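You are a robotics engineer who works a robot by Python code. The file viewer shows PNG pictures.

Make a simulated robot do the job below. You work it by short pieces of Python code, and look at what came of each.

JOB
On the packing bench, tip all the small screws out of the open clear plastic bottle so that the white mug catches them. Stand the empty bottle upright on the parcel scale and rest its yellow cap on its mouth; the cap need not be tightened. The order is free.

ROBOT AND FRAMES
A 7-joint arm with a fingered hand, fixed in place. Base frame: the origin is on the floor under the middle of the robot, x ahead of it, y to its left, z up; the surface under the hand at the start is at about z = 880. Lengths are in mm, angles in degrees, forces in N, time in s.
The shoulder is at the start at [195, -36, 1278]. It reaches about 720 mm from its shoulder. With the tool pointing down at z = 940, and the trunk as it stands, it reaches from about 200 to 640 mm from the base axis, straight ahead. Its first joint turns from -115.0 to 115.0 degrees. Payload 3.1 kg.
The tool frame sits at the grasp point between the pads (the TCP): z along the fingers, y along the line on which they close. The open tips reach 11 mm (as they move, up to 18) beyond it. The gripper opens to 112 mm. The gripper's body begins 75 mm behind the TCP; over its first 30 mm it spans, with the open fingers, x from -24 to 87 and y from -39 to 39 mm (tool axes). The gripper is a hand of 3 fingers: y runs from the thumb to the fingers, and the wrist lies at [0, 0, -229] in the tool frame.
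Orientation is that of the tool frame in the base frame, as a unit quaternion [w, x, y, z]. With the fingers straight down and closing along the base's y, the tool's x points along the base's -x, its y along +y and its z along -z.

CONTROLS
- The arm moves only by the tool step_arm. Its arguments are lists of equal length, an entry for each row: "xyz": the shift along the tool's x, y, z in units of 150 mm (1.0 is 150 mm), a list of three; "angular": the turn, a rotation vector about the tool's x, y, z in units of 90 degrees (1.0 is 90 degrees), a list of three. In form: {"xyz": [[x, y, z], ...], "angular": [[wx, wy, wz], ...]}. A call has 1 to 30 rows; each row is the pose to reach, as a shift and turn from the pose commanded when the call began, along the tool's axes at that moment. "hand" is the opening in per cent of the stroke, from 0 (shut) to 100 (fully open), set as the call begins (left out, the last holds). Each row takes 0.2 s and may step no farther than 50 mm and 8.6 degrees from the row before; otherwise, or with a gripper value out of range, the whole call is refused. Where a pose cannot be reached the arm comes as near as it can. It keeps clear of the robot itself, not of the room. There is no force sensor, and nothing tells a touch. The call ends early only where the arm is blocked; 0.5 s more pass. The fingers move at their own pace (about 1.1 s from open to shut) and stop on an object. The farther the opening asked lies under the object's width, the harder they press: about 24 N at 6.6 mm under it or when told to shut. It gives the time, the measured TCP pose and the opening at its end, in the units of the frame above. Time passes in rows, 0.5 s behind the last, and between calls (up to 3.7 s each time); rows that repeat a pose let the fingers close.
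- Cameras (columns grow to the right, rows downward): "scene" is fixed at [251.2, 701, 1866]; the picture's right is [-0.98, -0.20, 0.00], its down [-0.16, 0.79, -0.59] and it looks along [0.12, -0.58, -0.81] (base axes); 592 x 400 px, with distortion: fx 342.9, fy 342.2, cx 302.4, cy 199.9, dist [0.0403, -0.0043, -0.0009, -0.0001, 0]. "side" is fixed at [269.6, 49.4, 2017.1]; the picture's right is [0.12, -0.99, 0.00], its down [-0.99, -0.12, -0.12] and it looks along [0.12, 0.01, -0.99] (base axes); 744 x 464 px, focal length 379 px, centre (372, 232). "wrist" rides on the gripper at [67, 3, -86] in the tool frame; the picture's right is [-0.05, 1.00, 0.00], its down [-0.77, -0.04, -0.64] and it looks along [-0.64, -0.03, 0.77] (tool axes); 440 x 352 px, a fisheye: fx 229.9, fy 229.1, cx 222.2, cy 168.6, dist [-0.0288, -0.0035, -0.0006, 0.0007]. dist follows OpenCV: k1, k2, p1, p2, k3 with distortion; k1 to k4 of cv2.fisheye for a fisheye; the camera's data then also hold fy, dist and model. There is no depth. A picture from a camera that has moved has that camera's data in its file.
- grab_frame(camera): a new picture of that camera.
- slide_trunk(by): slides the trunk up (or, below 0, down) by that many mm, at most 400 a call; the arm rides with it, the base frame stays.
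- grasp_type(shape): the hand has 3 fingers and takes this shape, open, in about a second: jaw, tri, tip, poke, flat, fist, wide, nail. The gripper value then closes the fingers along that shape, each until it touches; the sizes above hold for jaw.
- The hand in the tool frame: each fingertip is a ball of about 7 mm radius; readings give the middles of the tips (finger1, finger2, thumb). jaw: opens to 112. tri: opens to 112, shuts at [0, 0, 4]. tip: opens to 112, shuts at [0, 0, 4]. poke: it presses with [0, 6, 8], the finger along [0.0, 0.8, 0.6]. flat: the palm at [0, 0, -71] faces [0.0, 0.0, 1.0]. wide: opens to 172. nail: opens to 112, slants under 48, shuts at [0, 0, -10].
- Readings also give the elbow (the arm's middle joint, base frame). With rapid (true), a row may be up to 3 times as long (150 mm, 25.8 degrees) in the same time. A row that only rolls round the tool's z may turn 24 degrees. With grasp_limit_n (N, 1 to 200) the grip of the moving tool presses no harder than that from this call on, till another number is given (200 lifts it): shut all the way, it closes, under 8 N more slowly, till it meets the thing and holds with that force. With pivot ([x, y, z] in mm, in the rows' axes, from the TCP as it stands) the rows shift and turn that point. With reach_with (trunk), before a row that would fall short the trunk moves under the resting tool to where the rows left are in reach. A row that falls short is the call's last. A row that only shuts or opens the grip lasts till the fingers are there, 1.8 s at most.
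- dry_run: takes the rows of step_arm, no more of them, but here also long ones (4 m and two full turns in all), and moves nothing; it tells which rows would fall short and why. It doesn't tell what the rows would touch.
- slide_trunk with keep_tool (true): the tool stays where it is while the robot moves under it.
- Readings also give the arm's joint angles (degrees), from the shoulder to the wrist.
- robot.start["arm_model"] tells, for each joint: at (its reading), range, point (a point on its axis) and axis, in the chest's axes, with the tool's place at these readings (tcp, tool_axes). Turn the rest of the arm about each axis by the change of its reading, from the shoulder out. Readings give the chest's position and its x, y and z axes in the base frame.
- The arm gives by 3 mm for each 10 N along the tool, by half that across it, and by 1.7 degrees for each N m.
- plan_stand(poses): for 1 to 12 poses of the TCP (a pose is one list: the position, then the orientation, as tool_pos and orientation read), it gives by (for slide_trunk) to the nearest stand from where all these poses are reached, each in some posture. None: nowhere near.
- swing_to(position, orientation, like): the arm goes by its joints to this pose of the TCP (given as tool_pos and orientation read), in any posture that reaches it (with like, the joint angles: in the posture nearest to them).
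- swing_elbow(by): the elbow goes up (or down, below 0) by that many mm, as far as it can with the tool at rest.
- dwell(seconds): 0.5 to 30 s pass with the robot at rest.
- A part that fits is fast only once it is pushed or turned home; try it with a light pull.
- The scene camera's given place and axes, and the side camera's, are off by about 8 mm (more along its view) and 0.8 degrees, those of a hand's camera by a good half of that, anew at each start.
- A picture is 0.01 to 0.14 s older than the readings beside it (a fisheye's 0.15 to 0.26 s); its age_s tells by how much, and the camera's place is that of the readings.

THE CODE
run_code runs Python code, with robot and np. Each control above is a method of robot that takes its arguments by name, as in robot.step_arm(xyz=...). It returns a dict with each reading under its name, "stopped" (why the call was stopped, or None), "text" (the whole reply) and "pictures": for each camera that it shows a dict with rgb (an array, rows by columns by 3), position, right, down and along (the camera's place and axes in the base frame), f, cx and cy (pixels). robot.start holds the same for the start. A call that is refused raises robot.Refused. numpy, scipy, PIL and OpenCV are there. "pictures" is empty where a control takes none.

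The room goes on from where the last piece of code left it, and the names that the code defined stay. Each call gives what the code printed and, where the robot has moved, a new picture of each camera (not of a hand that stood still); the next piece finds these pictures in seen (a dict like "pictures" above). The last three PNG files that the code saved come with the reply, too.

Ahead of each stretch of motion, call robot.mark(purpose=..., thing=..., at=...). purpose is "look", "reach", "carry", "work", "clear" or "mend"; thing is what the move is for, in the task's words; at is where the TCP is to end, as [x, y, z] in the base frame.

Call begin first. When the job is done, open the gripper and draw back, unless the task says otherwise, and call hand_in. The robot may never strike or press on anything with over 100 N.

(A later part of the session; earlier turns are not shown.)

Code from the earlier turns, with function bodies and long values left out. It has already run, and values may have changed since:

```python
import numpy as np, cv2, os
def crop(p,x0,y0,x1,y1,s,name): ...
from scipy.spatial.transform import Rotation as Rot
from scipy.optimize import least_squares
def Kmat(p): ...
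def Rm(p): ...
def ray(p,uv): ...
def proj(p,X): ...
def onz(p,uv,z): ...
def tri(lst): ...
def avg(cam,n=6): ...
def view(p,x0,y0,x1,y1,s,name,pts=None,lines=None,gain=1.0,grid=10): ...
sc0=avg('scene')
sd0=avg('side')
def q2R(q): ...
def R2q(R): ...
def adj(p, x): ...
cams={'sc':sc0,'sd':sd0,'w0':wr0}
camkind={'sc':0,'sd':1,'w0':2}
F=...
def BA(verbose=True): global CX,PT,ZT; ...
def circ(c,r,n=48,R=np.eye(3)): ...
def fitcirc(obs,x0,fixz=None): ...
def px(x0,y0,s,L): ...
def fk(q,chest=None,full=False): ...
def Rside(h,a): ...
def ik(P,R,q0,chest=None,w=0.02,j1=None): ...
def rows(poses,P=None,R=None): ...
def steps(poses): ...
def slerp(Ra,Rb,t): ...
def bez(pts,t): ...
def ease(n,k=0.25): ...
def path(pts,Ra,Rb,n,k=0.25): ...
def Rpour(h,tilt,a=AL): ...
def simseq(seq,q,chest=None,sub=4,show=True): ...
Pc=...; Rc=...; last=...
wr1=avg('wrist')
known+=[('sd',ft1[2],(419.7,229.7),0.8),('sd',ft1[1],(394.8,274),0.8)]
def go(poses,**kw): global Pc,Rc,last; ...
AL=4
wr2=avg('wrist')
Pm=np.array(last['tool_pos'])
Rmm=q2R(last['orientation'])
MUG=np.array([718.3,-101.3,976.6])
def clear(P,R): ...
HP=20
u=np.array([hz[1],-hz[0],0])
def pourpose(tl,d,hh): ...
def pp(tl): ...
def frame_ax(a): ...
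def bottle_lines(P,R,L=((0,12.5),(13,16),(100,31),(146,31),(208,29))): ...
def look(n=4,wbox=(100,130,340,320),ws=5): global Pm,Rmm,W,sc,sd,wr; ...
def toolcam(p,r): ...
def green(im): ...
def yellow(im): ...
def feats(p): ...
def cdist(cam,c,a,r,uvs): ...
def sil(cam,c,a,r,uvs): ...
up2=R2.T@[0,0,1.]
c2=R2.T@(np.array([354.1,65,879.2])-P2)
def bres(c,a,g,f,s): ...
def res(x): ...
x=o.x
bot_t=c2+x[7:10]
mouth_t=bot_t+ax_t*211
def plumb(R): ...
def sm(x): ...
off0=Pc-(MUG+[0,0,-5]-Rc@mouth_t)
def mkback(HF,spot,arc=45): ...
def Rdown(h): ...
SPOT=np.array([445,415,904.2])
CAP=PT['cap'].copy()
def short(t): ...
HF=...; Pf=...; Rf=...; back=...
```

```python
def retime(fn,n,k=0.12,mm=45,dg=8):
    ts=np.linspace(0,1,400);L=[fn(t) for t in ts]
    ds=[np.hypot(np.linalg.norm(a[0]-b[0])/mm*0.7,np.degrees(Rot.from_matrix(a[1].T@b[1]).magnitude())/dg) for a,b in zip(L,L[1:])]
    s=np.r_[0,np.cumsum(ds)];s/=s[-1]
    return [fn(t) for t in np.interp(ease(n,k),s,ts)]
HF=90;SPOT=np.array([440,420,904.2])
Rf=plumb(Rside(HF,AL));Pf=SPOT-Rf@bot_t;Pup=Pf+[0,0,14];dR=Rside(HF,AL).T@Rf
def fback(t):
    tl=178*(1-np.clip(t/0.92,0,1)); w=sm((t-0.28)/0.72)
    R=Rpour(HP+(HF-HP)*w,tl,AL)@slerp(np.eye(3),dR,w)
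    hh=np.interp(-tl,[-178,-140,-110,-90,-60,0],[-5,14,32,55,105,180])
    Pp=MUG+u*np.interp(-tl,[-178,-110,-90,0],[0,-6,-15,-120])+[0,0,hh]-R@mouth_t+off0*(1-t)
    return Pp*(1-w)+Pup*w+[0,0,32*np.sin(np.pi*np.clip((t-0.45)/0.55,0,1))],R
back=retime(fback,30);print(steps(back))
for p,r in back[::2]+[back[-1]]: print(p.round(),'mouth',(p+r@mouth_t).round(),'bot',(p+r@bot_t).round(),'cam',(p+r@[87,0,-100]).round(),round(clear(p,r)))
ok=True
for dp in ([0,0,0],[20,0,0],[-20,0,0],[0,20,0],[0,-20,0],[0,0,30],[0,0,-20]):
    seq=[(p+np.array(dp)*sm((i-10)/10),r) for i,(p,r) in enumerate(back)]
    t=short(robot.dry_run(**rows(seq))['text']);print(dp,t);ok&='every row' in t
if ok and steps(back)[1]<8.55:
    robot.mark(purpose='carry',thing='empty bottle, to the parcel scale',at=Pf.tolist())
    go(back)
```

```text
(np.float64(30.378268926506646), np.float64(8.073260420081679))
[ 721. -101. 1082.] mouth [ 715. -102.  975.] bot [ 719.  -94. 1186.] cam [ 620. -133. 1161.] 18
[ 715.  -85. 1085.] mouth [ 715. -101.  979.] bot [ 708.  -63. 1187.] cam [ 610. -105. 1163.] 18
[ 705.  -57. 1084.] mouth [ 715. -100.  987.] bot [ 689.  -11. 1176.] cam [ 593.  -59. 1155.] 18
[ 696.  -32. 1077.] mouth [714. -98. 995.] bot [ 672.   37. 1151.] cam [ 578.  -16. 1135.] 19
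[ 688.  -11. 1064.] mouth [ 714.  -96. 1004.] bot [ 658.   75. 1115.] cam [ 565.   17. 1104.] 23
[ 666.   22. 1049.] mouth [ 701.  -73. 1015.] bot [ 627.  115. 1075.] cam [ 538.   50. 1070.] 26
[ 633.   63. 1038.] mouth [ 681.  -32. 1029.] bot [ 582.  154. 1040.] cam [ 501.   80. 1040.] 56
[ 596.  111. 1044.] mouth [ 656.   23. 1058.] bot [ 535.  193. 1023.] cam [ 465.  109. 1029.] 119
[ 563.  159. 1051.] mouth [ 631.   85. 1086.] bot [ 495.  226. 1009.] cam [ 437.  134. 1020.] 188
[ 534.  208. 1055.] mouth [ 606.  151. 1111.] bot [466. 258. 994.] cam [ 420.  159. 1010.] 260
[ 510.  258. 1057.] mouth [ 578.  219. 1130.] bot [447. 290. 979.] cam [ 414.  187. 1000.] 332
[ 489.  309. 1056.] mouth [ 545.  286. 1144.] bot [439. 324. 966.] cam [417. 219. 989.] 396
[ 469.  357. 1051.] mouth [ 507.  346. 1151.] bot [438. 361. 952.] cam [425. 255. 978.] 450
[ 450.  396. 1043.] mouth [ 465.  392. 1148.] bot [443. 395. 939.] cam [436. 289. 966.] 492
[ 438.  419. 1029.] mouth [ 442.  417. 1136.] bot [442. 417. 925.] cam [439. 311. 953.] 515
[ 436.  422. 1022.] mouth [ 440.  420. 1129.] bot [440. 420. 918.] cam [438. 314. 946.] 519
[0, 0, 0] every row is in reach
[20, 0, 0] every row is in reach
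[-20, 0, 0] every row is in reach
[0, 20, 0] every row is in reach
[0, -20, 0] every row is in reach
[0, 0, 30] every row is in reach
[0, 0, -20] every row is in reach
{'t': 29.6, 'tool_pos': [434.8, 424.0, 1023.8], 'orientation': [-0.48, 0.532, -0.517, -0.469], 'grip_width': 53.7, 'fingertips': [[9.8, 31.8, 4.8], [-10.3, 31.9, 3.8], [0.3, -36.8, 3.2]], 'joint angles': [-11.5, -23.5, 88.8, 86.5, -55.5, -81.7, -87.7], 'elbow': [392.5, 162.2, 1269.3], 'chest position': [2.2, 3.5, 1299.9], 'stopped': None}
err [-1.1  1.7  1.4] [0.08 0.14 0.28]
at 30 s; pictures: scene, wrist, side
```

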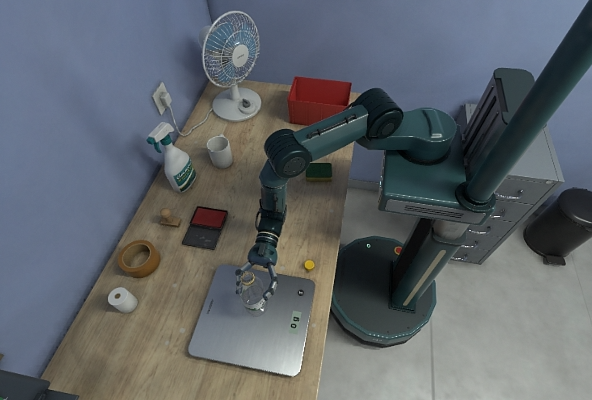

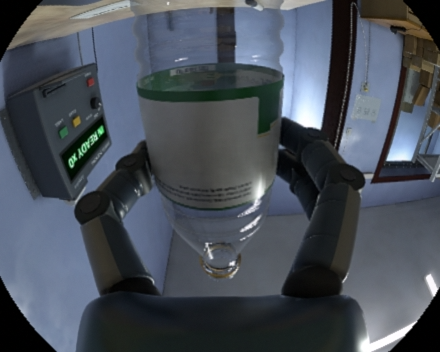

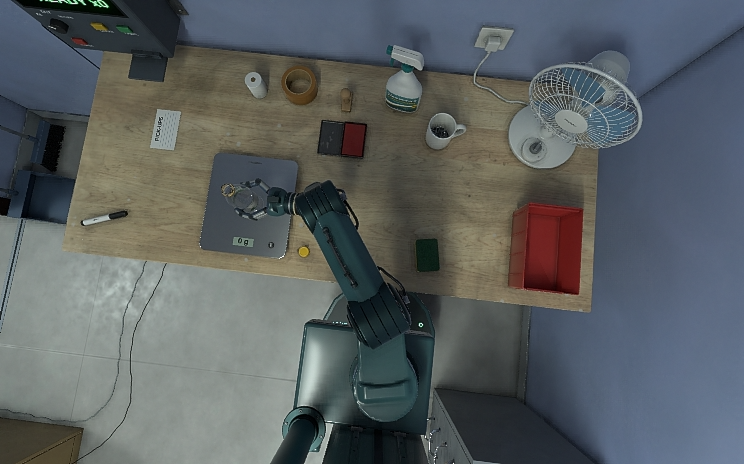

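```python
look(6)
wr6=wr;f6=feats(wr6)
def res6(y):
    a=up2+[0,y[3],y[4]];a/=np.linalg.norm(a)
    return bres(c2+[0,x[5],x[6]]+y[:3],a,x[:5],f6,[(137,92),(283.5,82),(143.5,125),(279.5,122)])
o6=least_squares(res6,x[7:12],loss='soft_l1');print(o6.x,x[7:12],np.std(o6.fun))
a6=up2+[0,o6.x[3],o6.x[4]];a6/=np.linalg.norm(a6);print('axis',Rmm@a6,'bottom',Pm+Rmm@(c2+o6.x[:3]))
view(sd,400,85,500,175,10,'a.png',gain=1.3)
view(sc,225,260,315,335,12,'b.png',gain=1.2)
view(wr6,60,0,380,290,3,'c.png',gain=1.5,pts=sum(f6.values(),[]))
```

```text
[-1.00057371 -0.38385988  2.70374546 -0.02965314 -0.03162017] [-0.97147592 -0.32156182  1.8614903  -0.03086707 -0.02903697] 0.2739092768528394
axis [ 0.00131331 -0.00388962  0.99999157] bottom [438.67759615 422.72684689 919.56486549]
at 30 s; pictures: a.png, b.png, c.png
```

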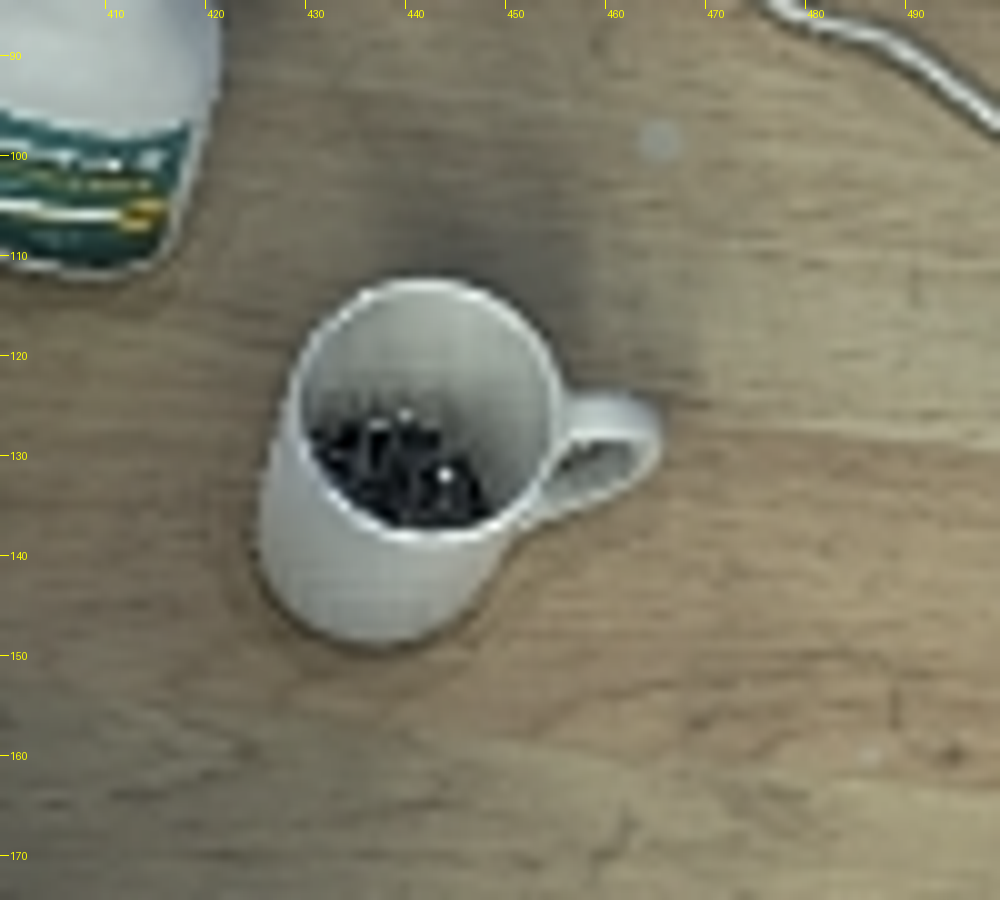

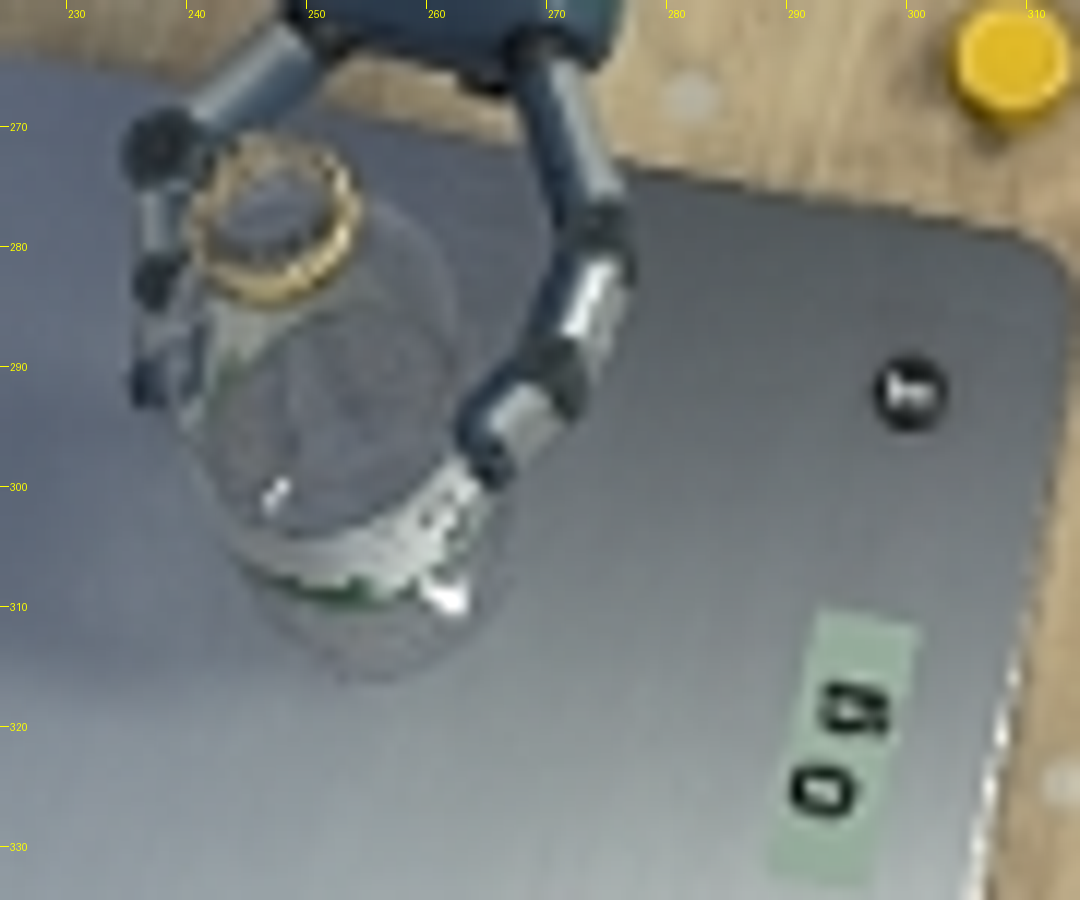

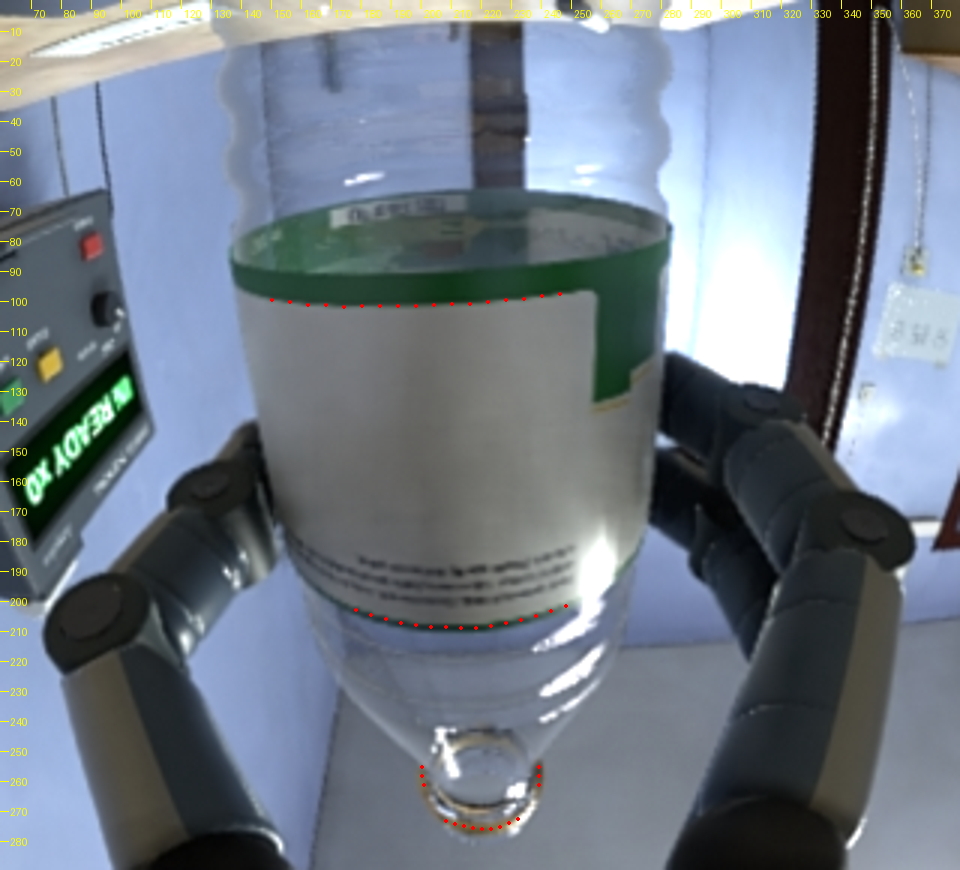

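```python
P0_=Pc.copy()
go([(P0_-[0,0,d],Rc) for d in (5,10,13,15,16)])
look(3)
view(sc,225,260,315,340,10,'b.png',gain=1.2)
view(sd,205,170,295,260,10,'a.png',gain=1.2)
f7=feats(wr);print(np.round(np.mean(np.array(f7['band'])-np.array(f6['band']),0),2))
```

```text
{'t': 30.9, 'tool_pos': [435.6, 424.0, 1007.4], 'orientation': [-0.48, 0.531, -0.517, -0.469], 'grip_width': 53.7, 'fingertips': [[9.8, 31.8, 4.8], [-10.3, 31.9, 3.8], [0.3, -36.8, 3.2]], 'joint angles': [-12.1, -22.7, 92.9, 81.5, -55.8, -81.2, -86.9], 'elbow': [390.2, 162.2, 1256.6], 'chest position': [1.7, 3.1, 1300.0], 'stopped': None}
err [-0.3  1.7  1. ] [0.13 0.2  0.22]
[0.   0.98]
at 31 s; pictures: scene, wrist, side, b.png, a.png
```

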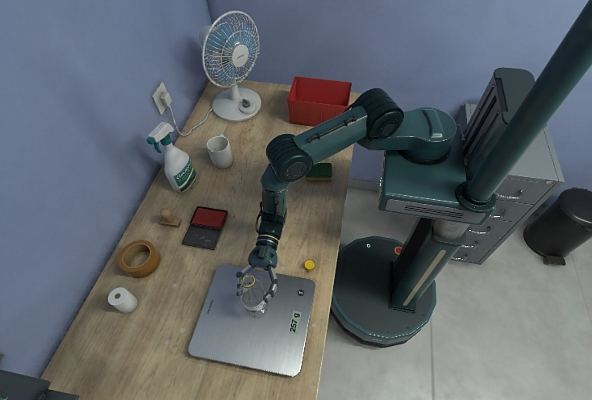

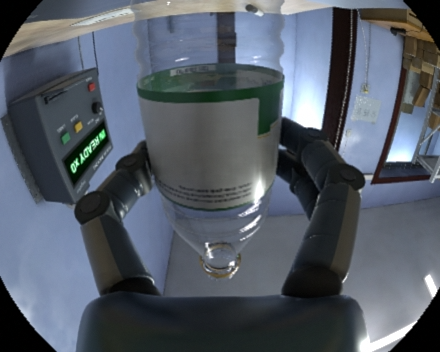

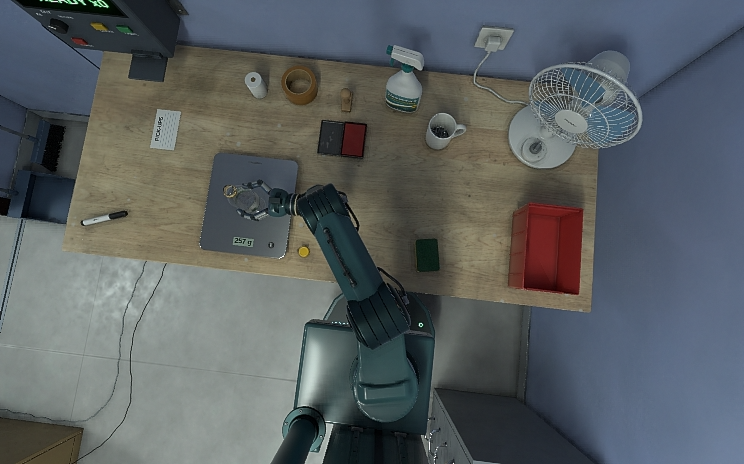

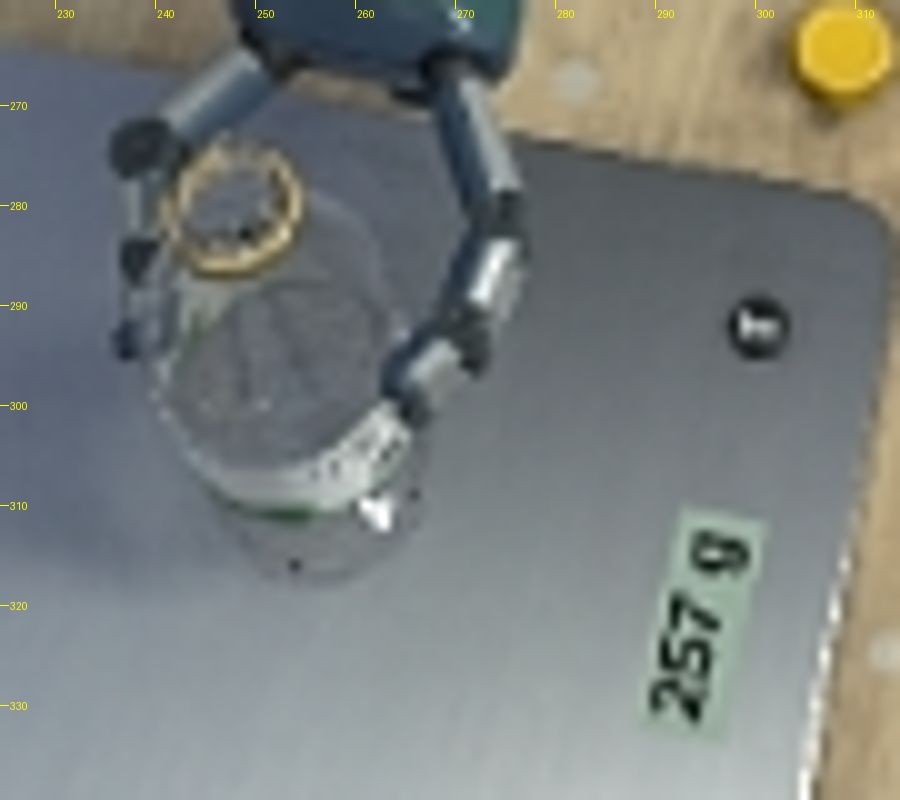

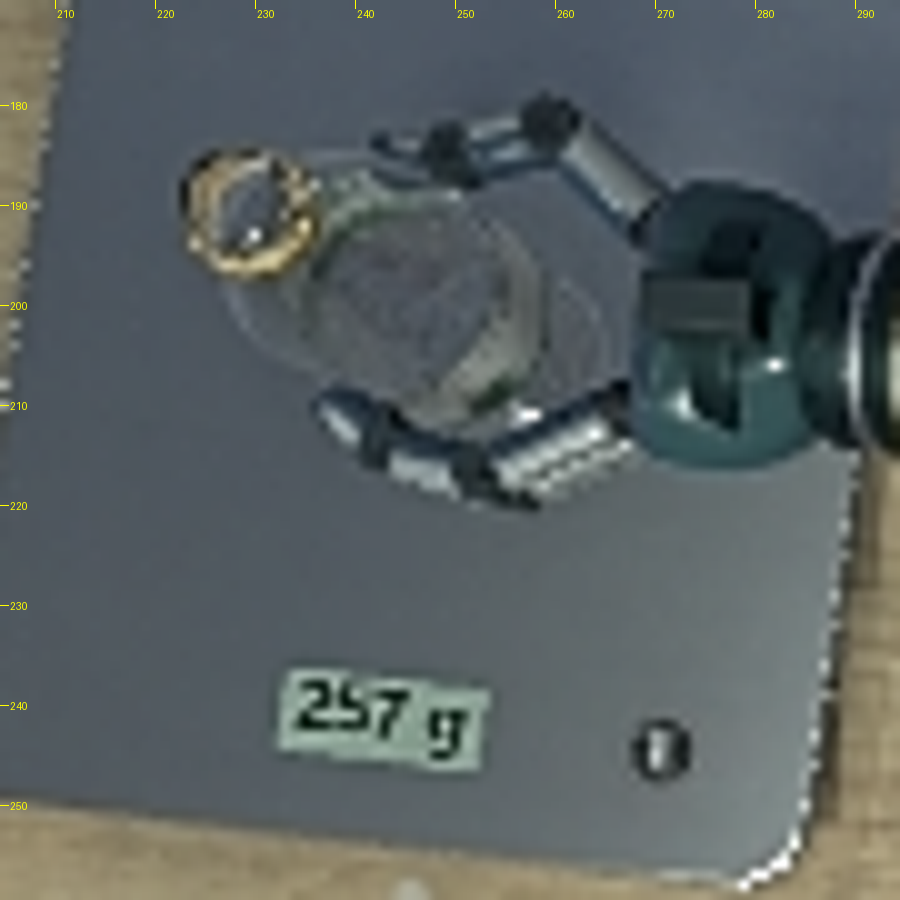

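```python
robot.mark(purpose='clear',thing='empty bottle on the parcel scale',at=(Pc-Rc[:,2]*60).tolist())
go([(Pc,Rc)],hand=85)
look(6);wr8=wr;sc8=sc;sd8=sd;P8,R8=Pm.copy(),Rmm.copy()
view(sc,225,260,315,340,10,'b.png',gain=1.2)
view(sd,205,170,295,260,10,'a.png',gain=1.2)
f8=feats(wr8)
view(wr8,60,0,380,290,3,'c.png',gain=1.5,pts=sum(f8.values(),[]))
```

```text
{'t': 33.1, 'tool_pos': [436.2, 422.2, 1005.3], 'orientation': [-0.48, 0.532, -0.518, -0.468], 'grip_width': 94.6, 'fingertips': [[10.4, 54.3, 4.4], [-9.9, 54.4, 5.5], [-0.1, -54.4, 4.0]], 'joint angles': [-11.9, -22.7, 92.9, 81.8, -55.9, -81.3, -87.1], 'elbow': [390.2, 162.2, 1256.6], 'chest position': [2.1, 3.5, 1299.9], 'stopped': None}
err [ 0.3 -0.1 -1.1] [-0.04  0.14  0.16]
at 33 s; pictures: scene, wrist, side, b.png, a.png, c.png
```

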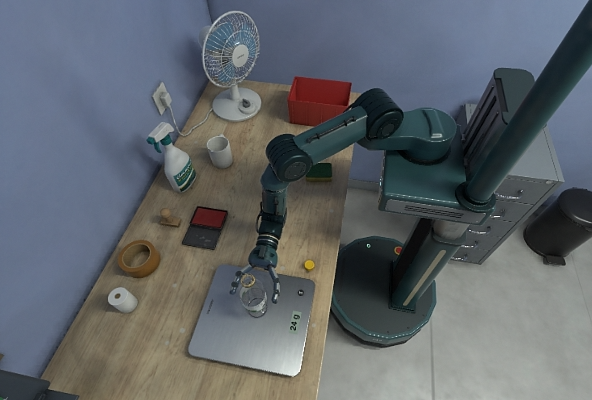

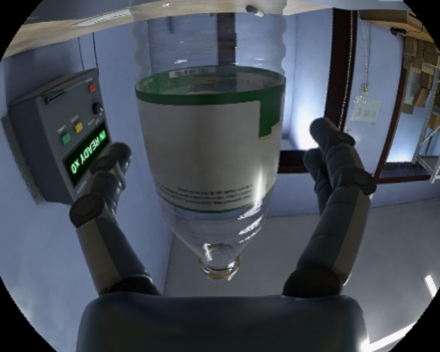

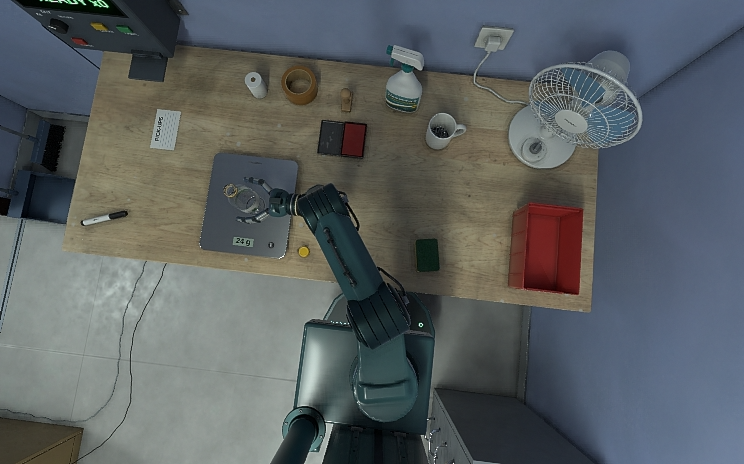

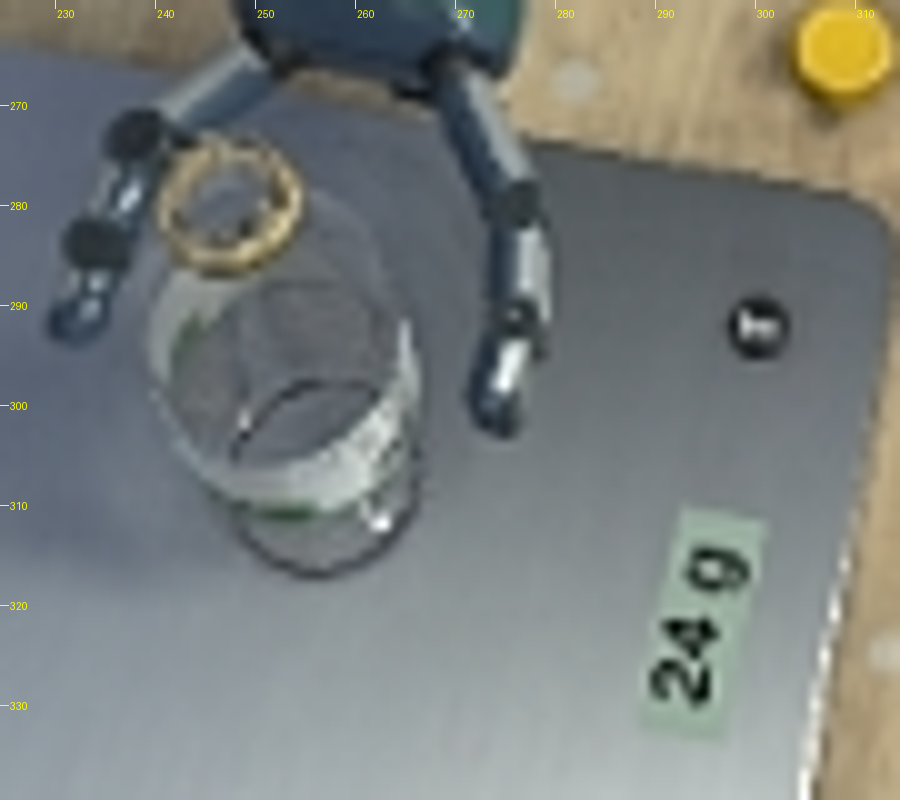

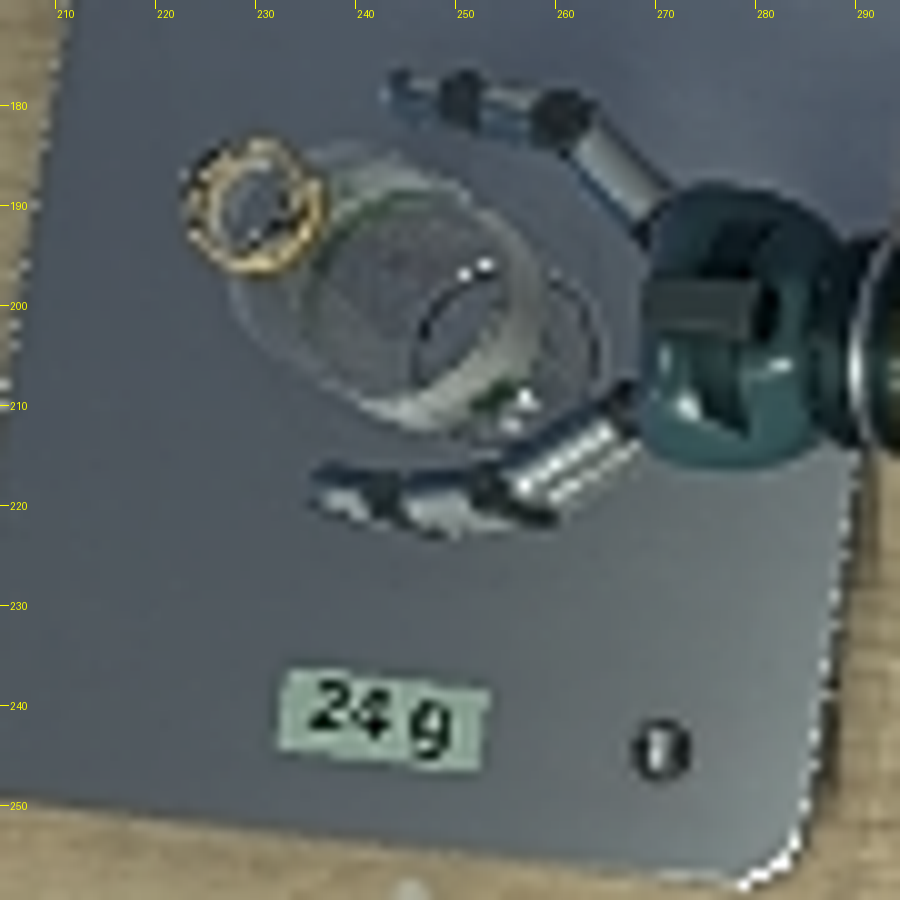

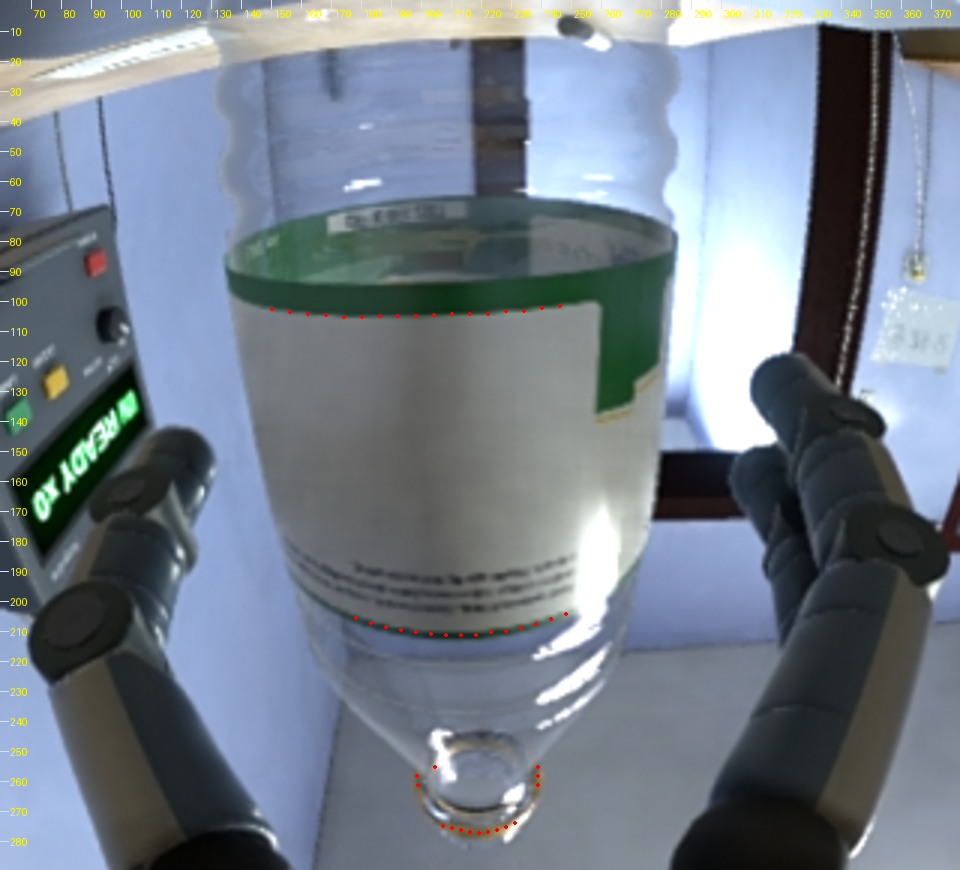

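```python
HC=90;RD=Rdown(HC)
Ph=np.array([CAP[0],CAP[1],945.])
P1=Pc-Rc[:,2]*62+[0,0,3]
ret=path([Pc,P1],Rc,Rc,4,0.3)
toc=path([P1,[410,300,1020],[325,262,995],Ph],Rc,RD,14,0.2)
d=robot.dry_run(**rows(ret+toc+[(np.array([CAP[0],CAP[1],891.]),RD)]));print(d['text'])
if 'every row' in d['text']:
    go(ret)
    look(4);wr9=wr;P9,R9=Pm.copy(),Rmm.copy()
    print(steps(toc))
    robot.mark(purpose='reach',thing='yellow cap',at=[CAP[0],CAP[1],891.])
    go(toc,hand=46)
    look(6);wr10=wr;P10,R10=Pm.copy(),Rmm.copy()
    view(wr9,150,60,290,240,6,'a.png',gain=1.4)
    view(wr10,120,40,330,220,6,'b.png',gain=1.2,lines=[proj(W,circ(CAP,15)),proj(W,circ([*CAP[:2],879.2],15))],pts=[proj(W,Pm+Rmm@np.array(f)) for f in last['fingertips']])
```

```text
every row is in reach
fingertips at the last pose, as now bent (base frame): [[268.0, 252.0, 886.0], [268.0, 272.0, 886.0], [377.0, 262.0, 888.0]]
{'t': 34.4, 'tool_pos': [435.4, 360.8, 1016.6], 'orientation': [-0.481, 0.531, -0.518, -0.468], 'grip_width': 94.6, 'fingertips': [[10.4, 54.3, 4.4], [-9.9, 54.4, 5.5], [-0.1, -54.4, 4.0]], 'joint angles': [-4.2, -23.2, 89.3, 92.2, -62.4, -85.0, -92.9], 'elbow': [409.3, 118.9, 1268.2], 'chest position': [2.2, 3.2, 1299.9], 'stopped': None}
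err [-0.4  0.2  1. ] [0.08 0.13 0.05]
(np.float64(18.164357522437925), np.float64(7.518044439390788))
{'t': 37.5, 'tool_pos': [322.5, 261.4, 946.3], 'orientation': [0.001, 0.708, -0.706, -0.002], 'grip_width': 51.8, 'fingertips': [[10.0, 32.6, 4.7], [-9.6, 32.8, 5.3], [-0.5, -33.7, 3.8]], 'joint angles': [-22.0, -35.5, 56.0, 124.8, -15.0, -0.9, -107.7], 'elbow': [303.3, 230.6, 1402.0], 'chest position': [2.0, 3.5, 1299.7], 'stopped': None}
err [ 0.1 -0.8  1.3] [0.08 0.24 0.16]
at 37 s; pictures: scene, wrist, side, a.png, b.png
```

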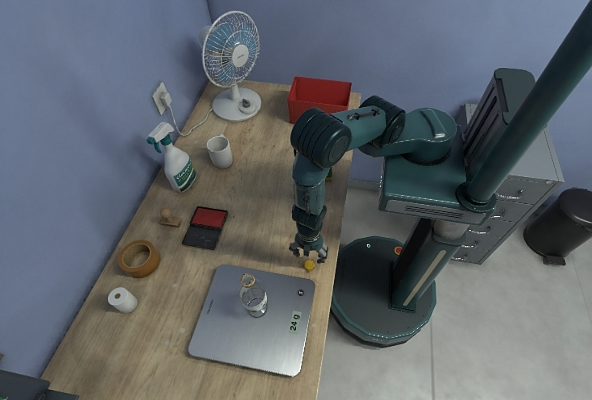

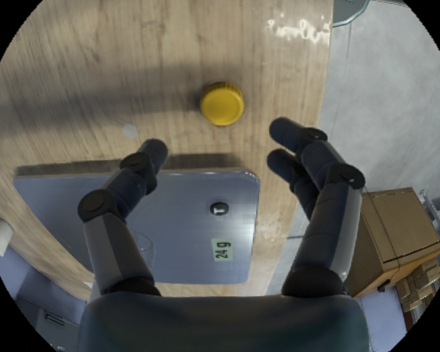

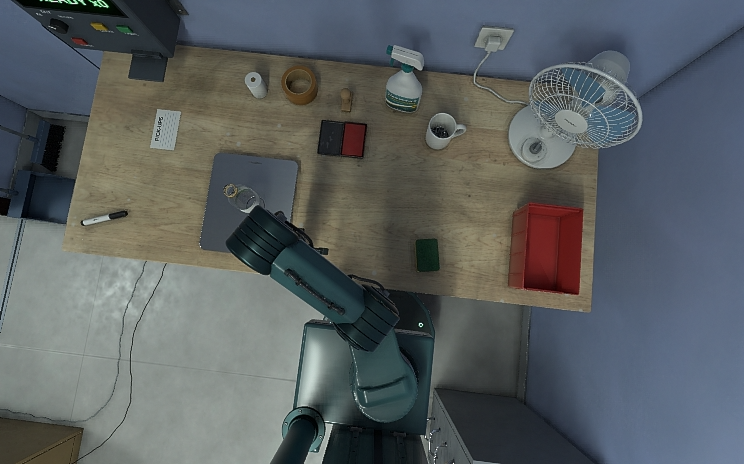

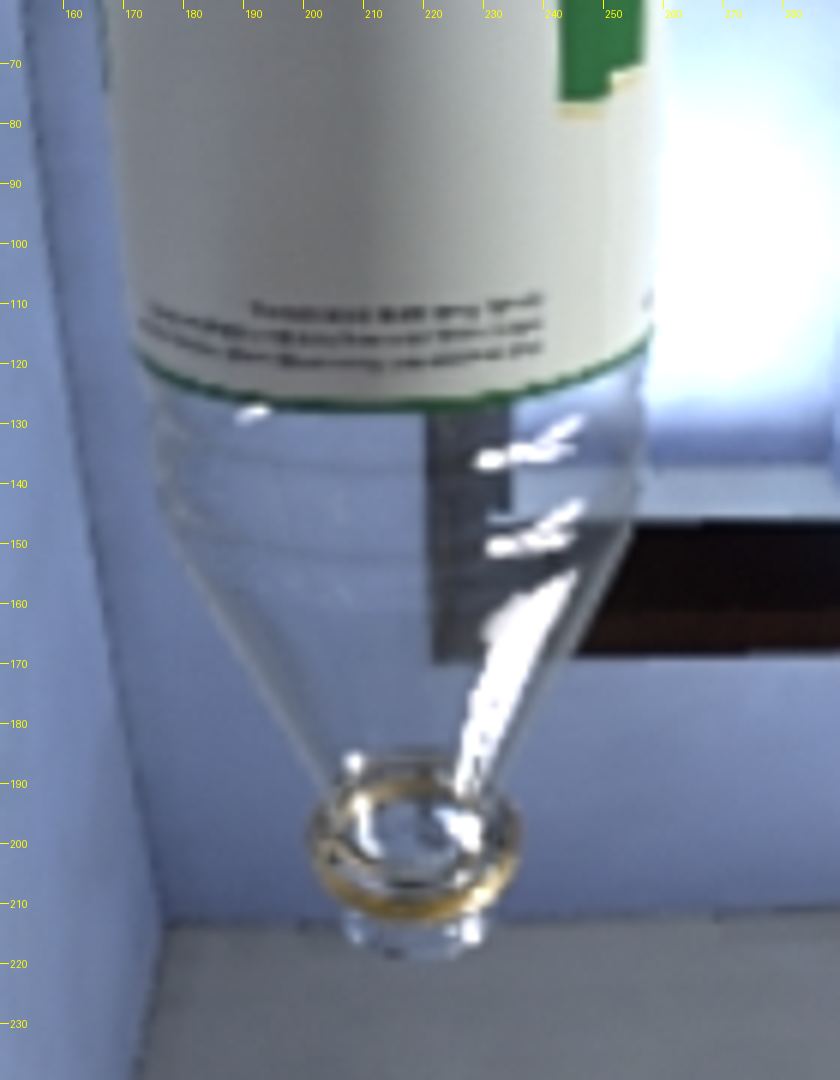

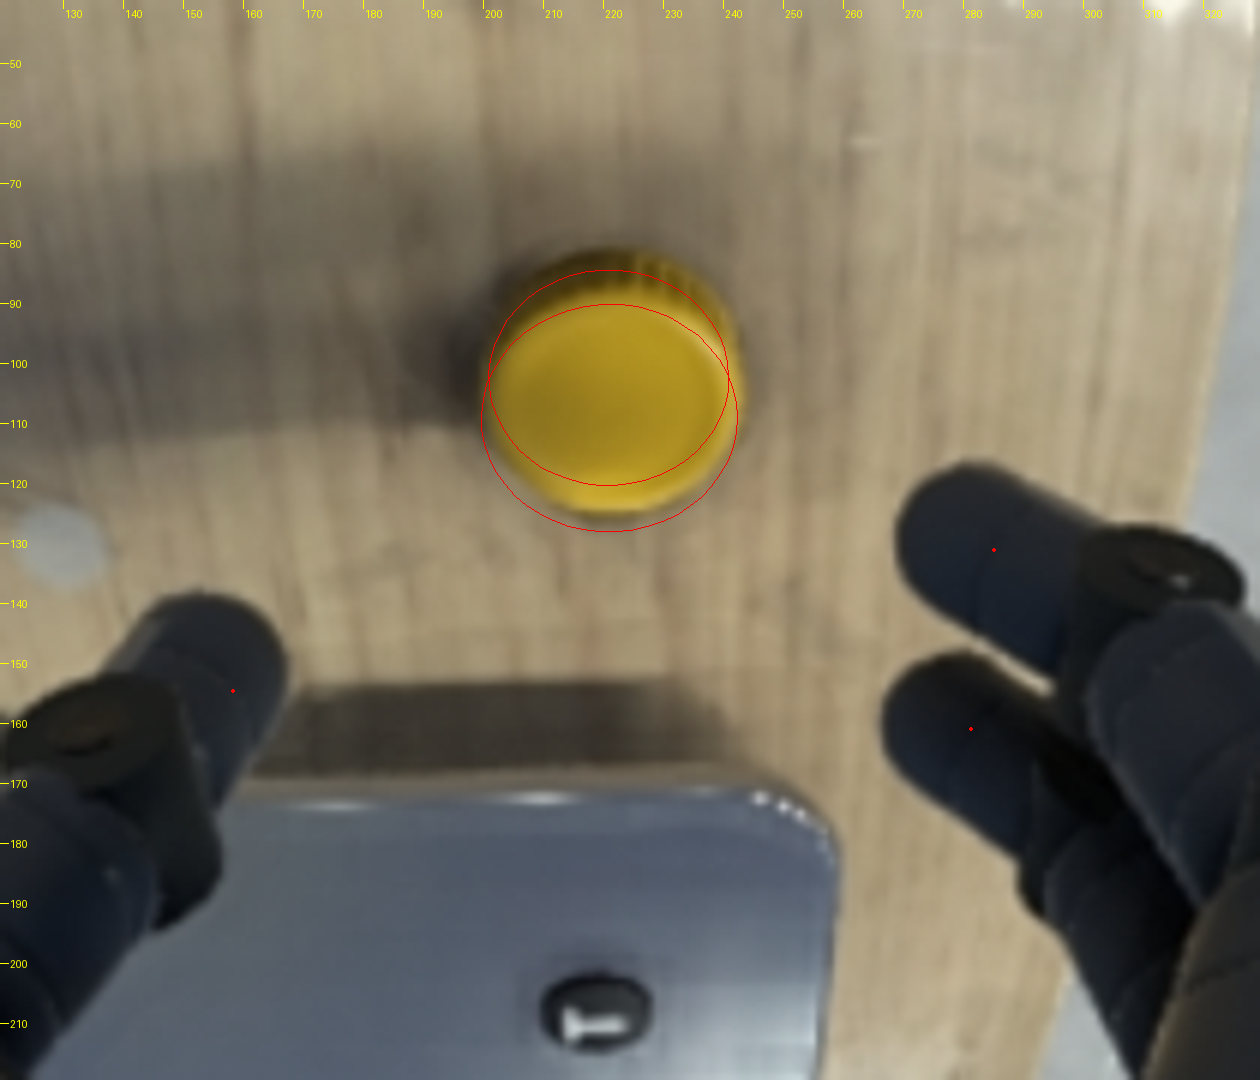

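```python
for k,p in (('w2',wr2),('w8',wr8),('w9',wr9),('w10',wr10)): cams[k]=p;camkind[k]=2
F['cap'][1]['w10']=(221.5,106.8);F['button'][1]['w10']=(218.8,209.2);F['A'][1]['w10']=(129.5,130.3)
F['ring'][1]['w2']=(227.2,255.9)
F['ring2']=(0,{'sc':(247.6,280),'sd':(229.9,190.2),'w9':(218.5,201.2),'w8':(219,261.3)})
ft10=[P10+R10@np.array(f) for f in last['fingertips']]
known+=[('w10',ft10[0],(281.5,129.5),1.0),('w10',ft10[1],(278.7,160.2),1.0),('w10',ft10[2],(153.7,151.7),1.0)]
BA()
SC=adj(sc0,CX[0]);SD=adj(sd0,CX[1]);W=adj(wr10,CX[2]);W9=adj(wr9,CX[2]);W1=adj(wr1,CX[2])
CAP=PT['cap'].copy();B2=PT['ring2'].copy()
view(wr10,180,65,265,145,12,'b.png',gain=1.2,lines=[proj(W,circ(CAP-[0,0,1],15.3)),proj(W,circ([*CAP[:2],ZT],15.3))])
view(wr9,190,175,250,230,14,'a.png',gain=1.4,lines=[proj(W9,circ(B2,16)),proj(W9,circ(B2+[0,0,13],12.5))])
view(wr1,270,0,315,30,20,'c.png',gain=1.2,lines=[proj(W1,circ(CAP,15.3)),proj(W1,circ([*CAP[:2],ZT],15.3))])
```

```text
A w0 [-1.2  -0.46]
    cap w1 [ 1.06 -0.16]
    stamp w0 [-0.21  0.62]
    collar w1 [ 0.86 -0.69]
  known sc [ 0.13 -0.55]
  known sc [ 0.23 -1.02]
  known sc [-0.09 -0.15]
  known sd [-0.04 -1.07]
  known sd [-0.59  1.21]
  known sd [-0.51 -0.04]
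  known w10 [ 0.55 -0.75]
  known w10 [ 0.03 -1.17]
  known w10 [1.69 0.69]
[[-1.56  0.5   2.52 -0.91  0.35  0.94]
 [ 1.64  2.15 -3.86 -0.12 -0.    0.66]
 [ 3.28  5.4  -5.84  0.03 -0.12  0.26]] 878.4034000429153 0.7696193457492195
A [400.2 281.9 878.4] [0.6 0.6 0.8]
B [277.1 432.3 878.4] [0.9 1.1 0.8]
C [630.7 511.4 878.4] [1.1 1.2 0.8]
D [704.  393.6 878.4] [1.1 1.2 0.8]
E [603.7 130.8 878.4] [0.8 1.  0.8]
F [ 546.9 -217.9  878.4] [1.1 1.3 0.8]
G [ 434.  -302.9  878.4] [1.2 1.3 0.8]
H [281.6  44.9 878.4] [1.1 1.2 0.8]
I [613.1 320.4 878.4] [1.  1.1 0.8]
bin1 [ 515.7 -352.1 1003.5] [1.3 2.4 2.7]
bin2 [ 515.8 -499.7 1003.2] [1.6 3.  2.8]
button [328.2 356.6 902.7] [0.5 1.  1. ]
cap [320.7 261.  891.5] [0.4 0.6 1. ]
ring [ 352.8   64.  1078.2] [0.4 0.6 0.5]
stamp [798.7 189.6 941.5] [1.3 1.1 1.4]
collar [ 817.3   20.2 1094.7] [1.3 1.1 1.3]
ring2 [ 439.6  421.8 1102.4] [0.5 0.7 1. ]
at 37 s; pictures: b.png, a.png, c.png
```

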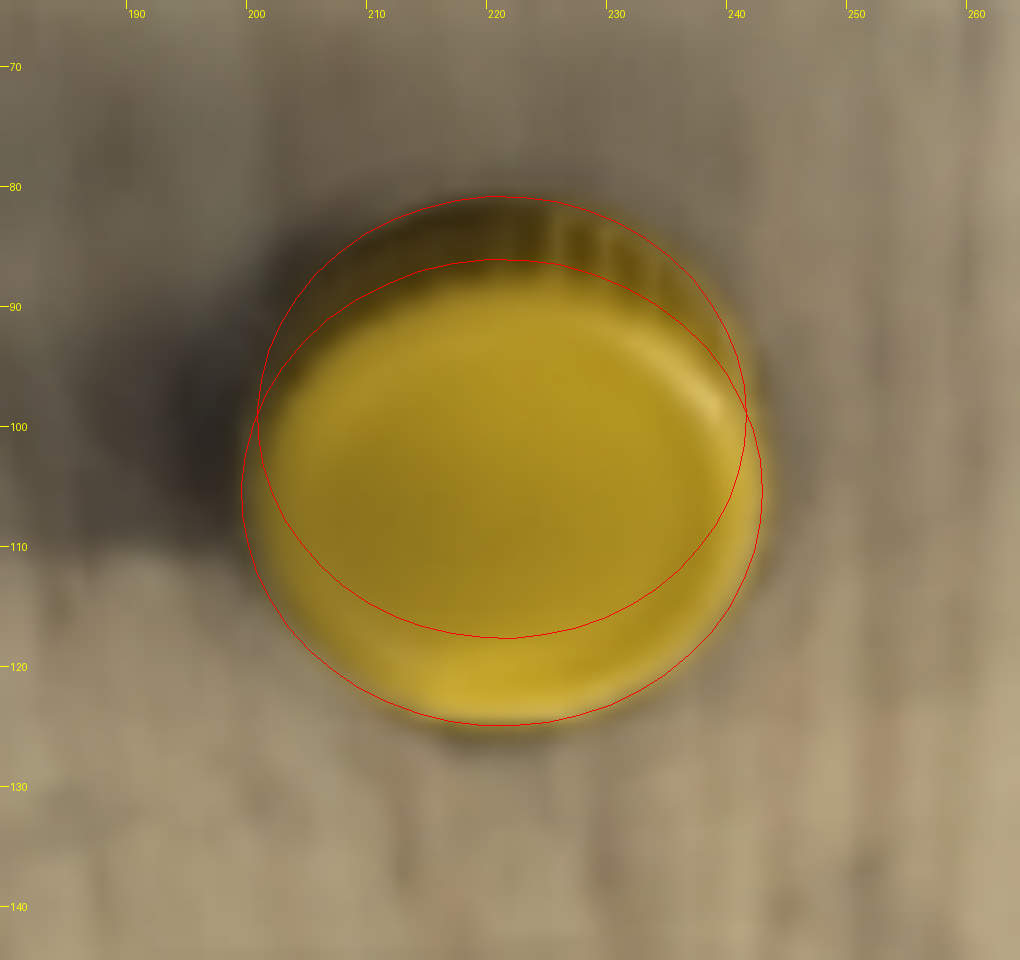

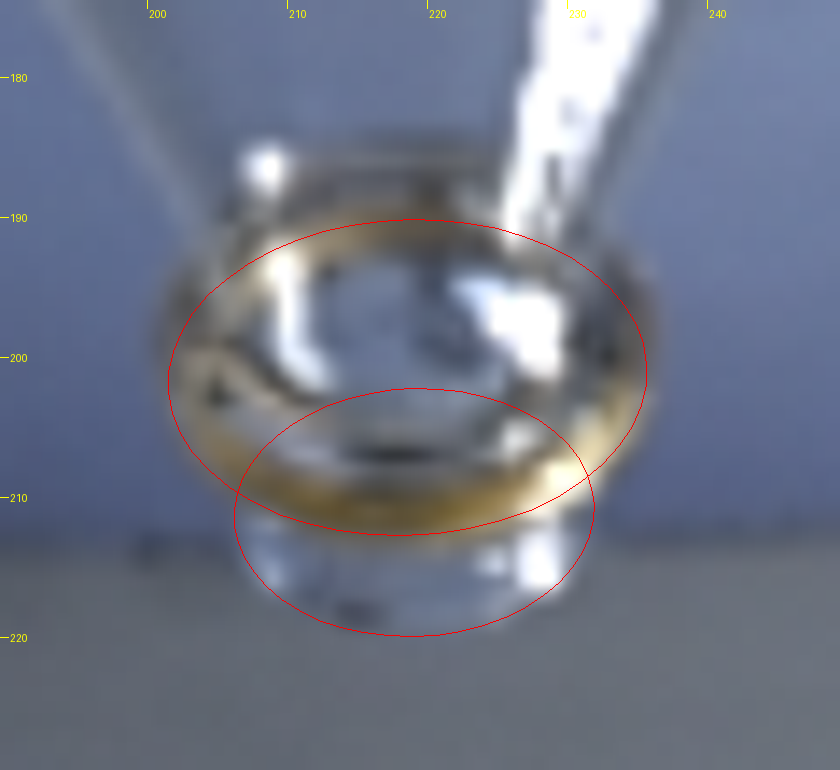

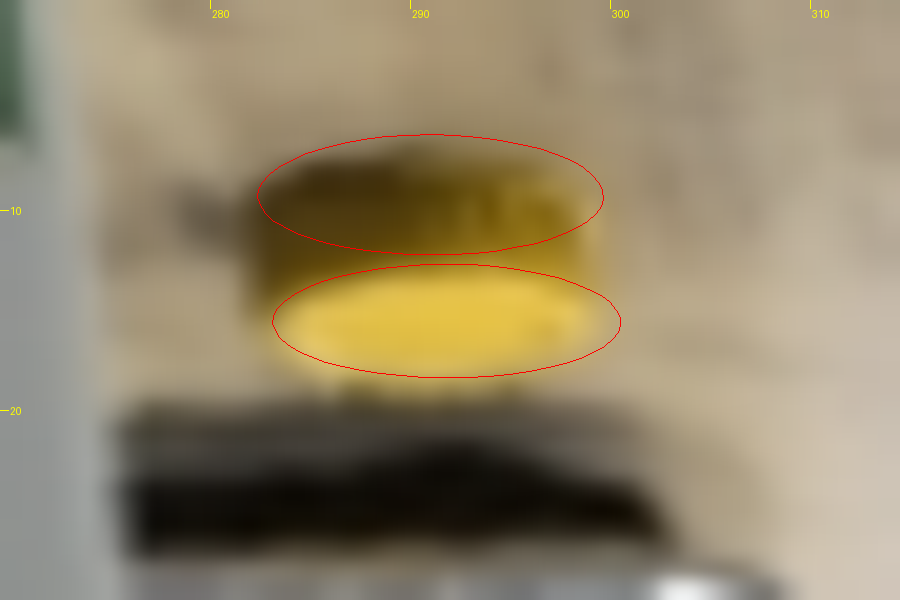

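```python
Pk=np.array([321.4,261.0,891.3])
dn=path([Pc,[*Pk[:2],915],Pk],Rc,Rc,6,0.3)
d=robot.dry_run(**rows(dn));print(d['text'])
if 'every row' in d['text']:
    robot.mark(purpose='reach',thing='yellow cap',at=Pk.tolist())
    go(dn)
    look(4);wr11=wr;P11,R11=Pm.copy(),Rmm.copy()
    view(wr,130,90,320,220,6,'b.png',gain=1.4,lines=[proj(W,circ(CAP-[0,0,1],15.3)),proj(W,circ([*CAP[:2],ZT],15.3))],pts=[proj(W,Pm+Rmm@np.array(f)) for f in last['fingertips']])
```

```text
every row is in reach
fingertips at the last pose, as now bent (base frame): [[289.0, 251.0, 886.0], [289.0, 271.0, 886.0], [355.0, 261.0, 887.0]]
{'t': 38.9, 'tool_pos': [321.1, 260.6, 891.1], 'orientation': [0.0, 0.708, -0.706, -0.002], 'grip_width': 51.8, 'fingertips': [[9.9, 31.5, 3.6], [-9.6, 32.8, 5.3], [-0.5, -33.7, 3.8]], 'joint angles': [-12.0, -49.5, 69.6, 112.0, -8.8, -1.8, -109.9], 'elbow': [305.7, 230.1, 1349.9], 'chest position': [1.9, 3.5, 1299.7], 'stopped': None}
err [-0.3 -0.4 -0.2] [0.16 0.16 0.16]
at 39 s; pictures: scene, wrist, side, b.png
```

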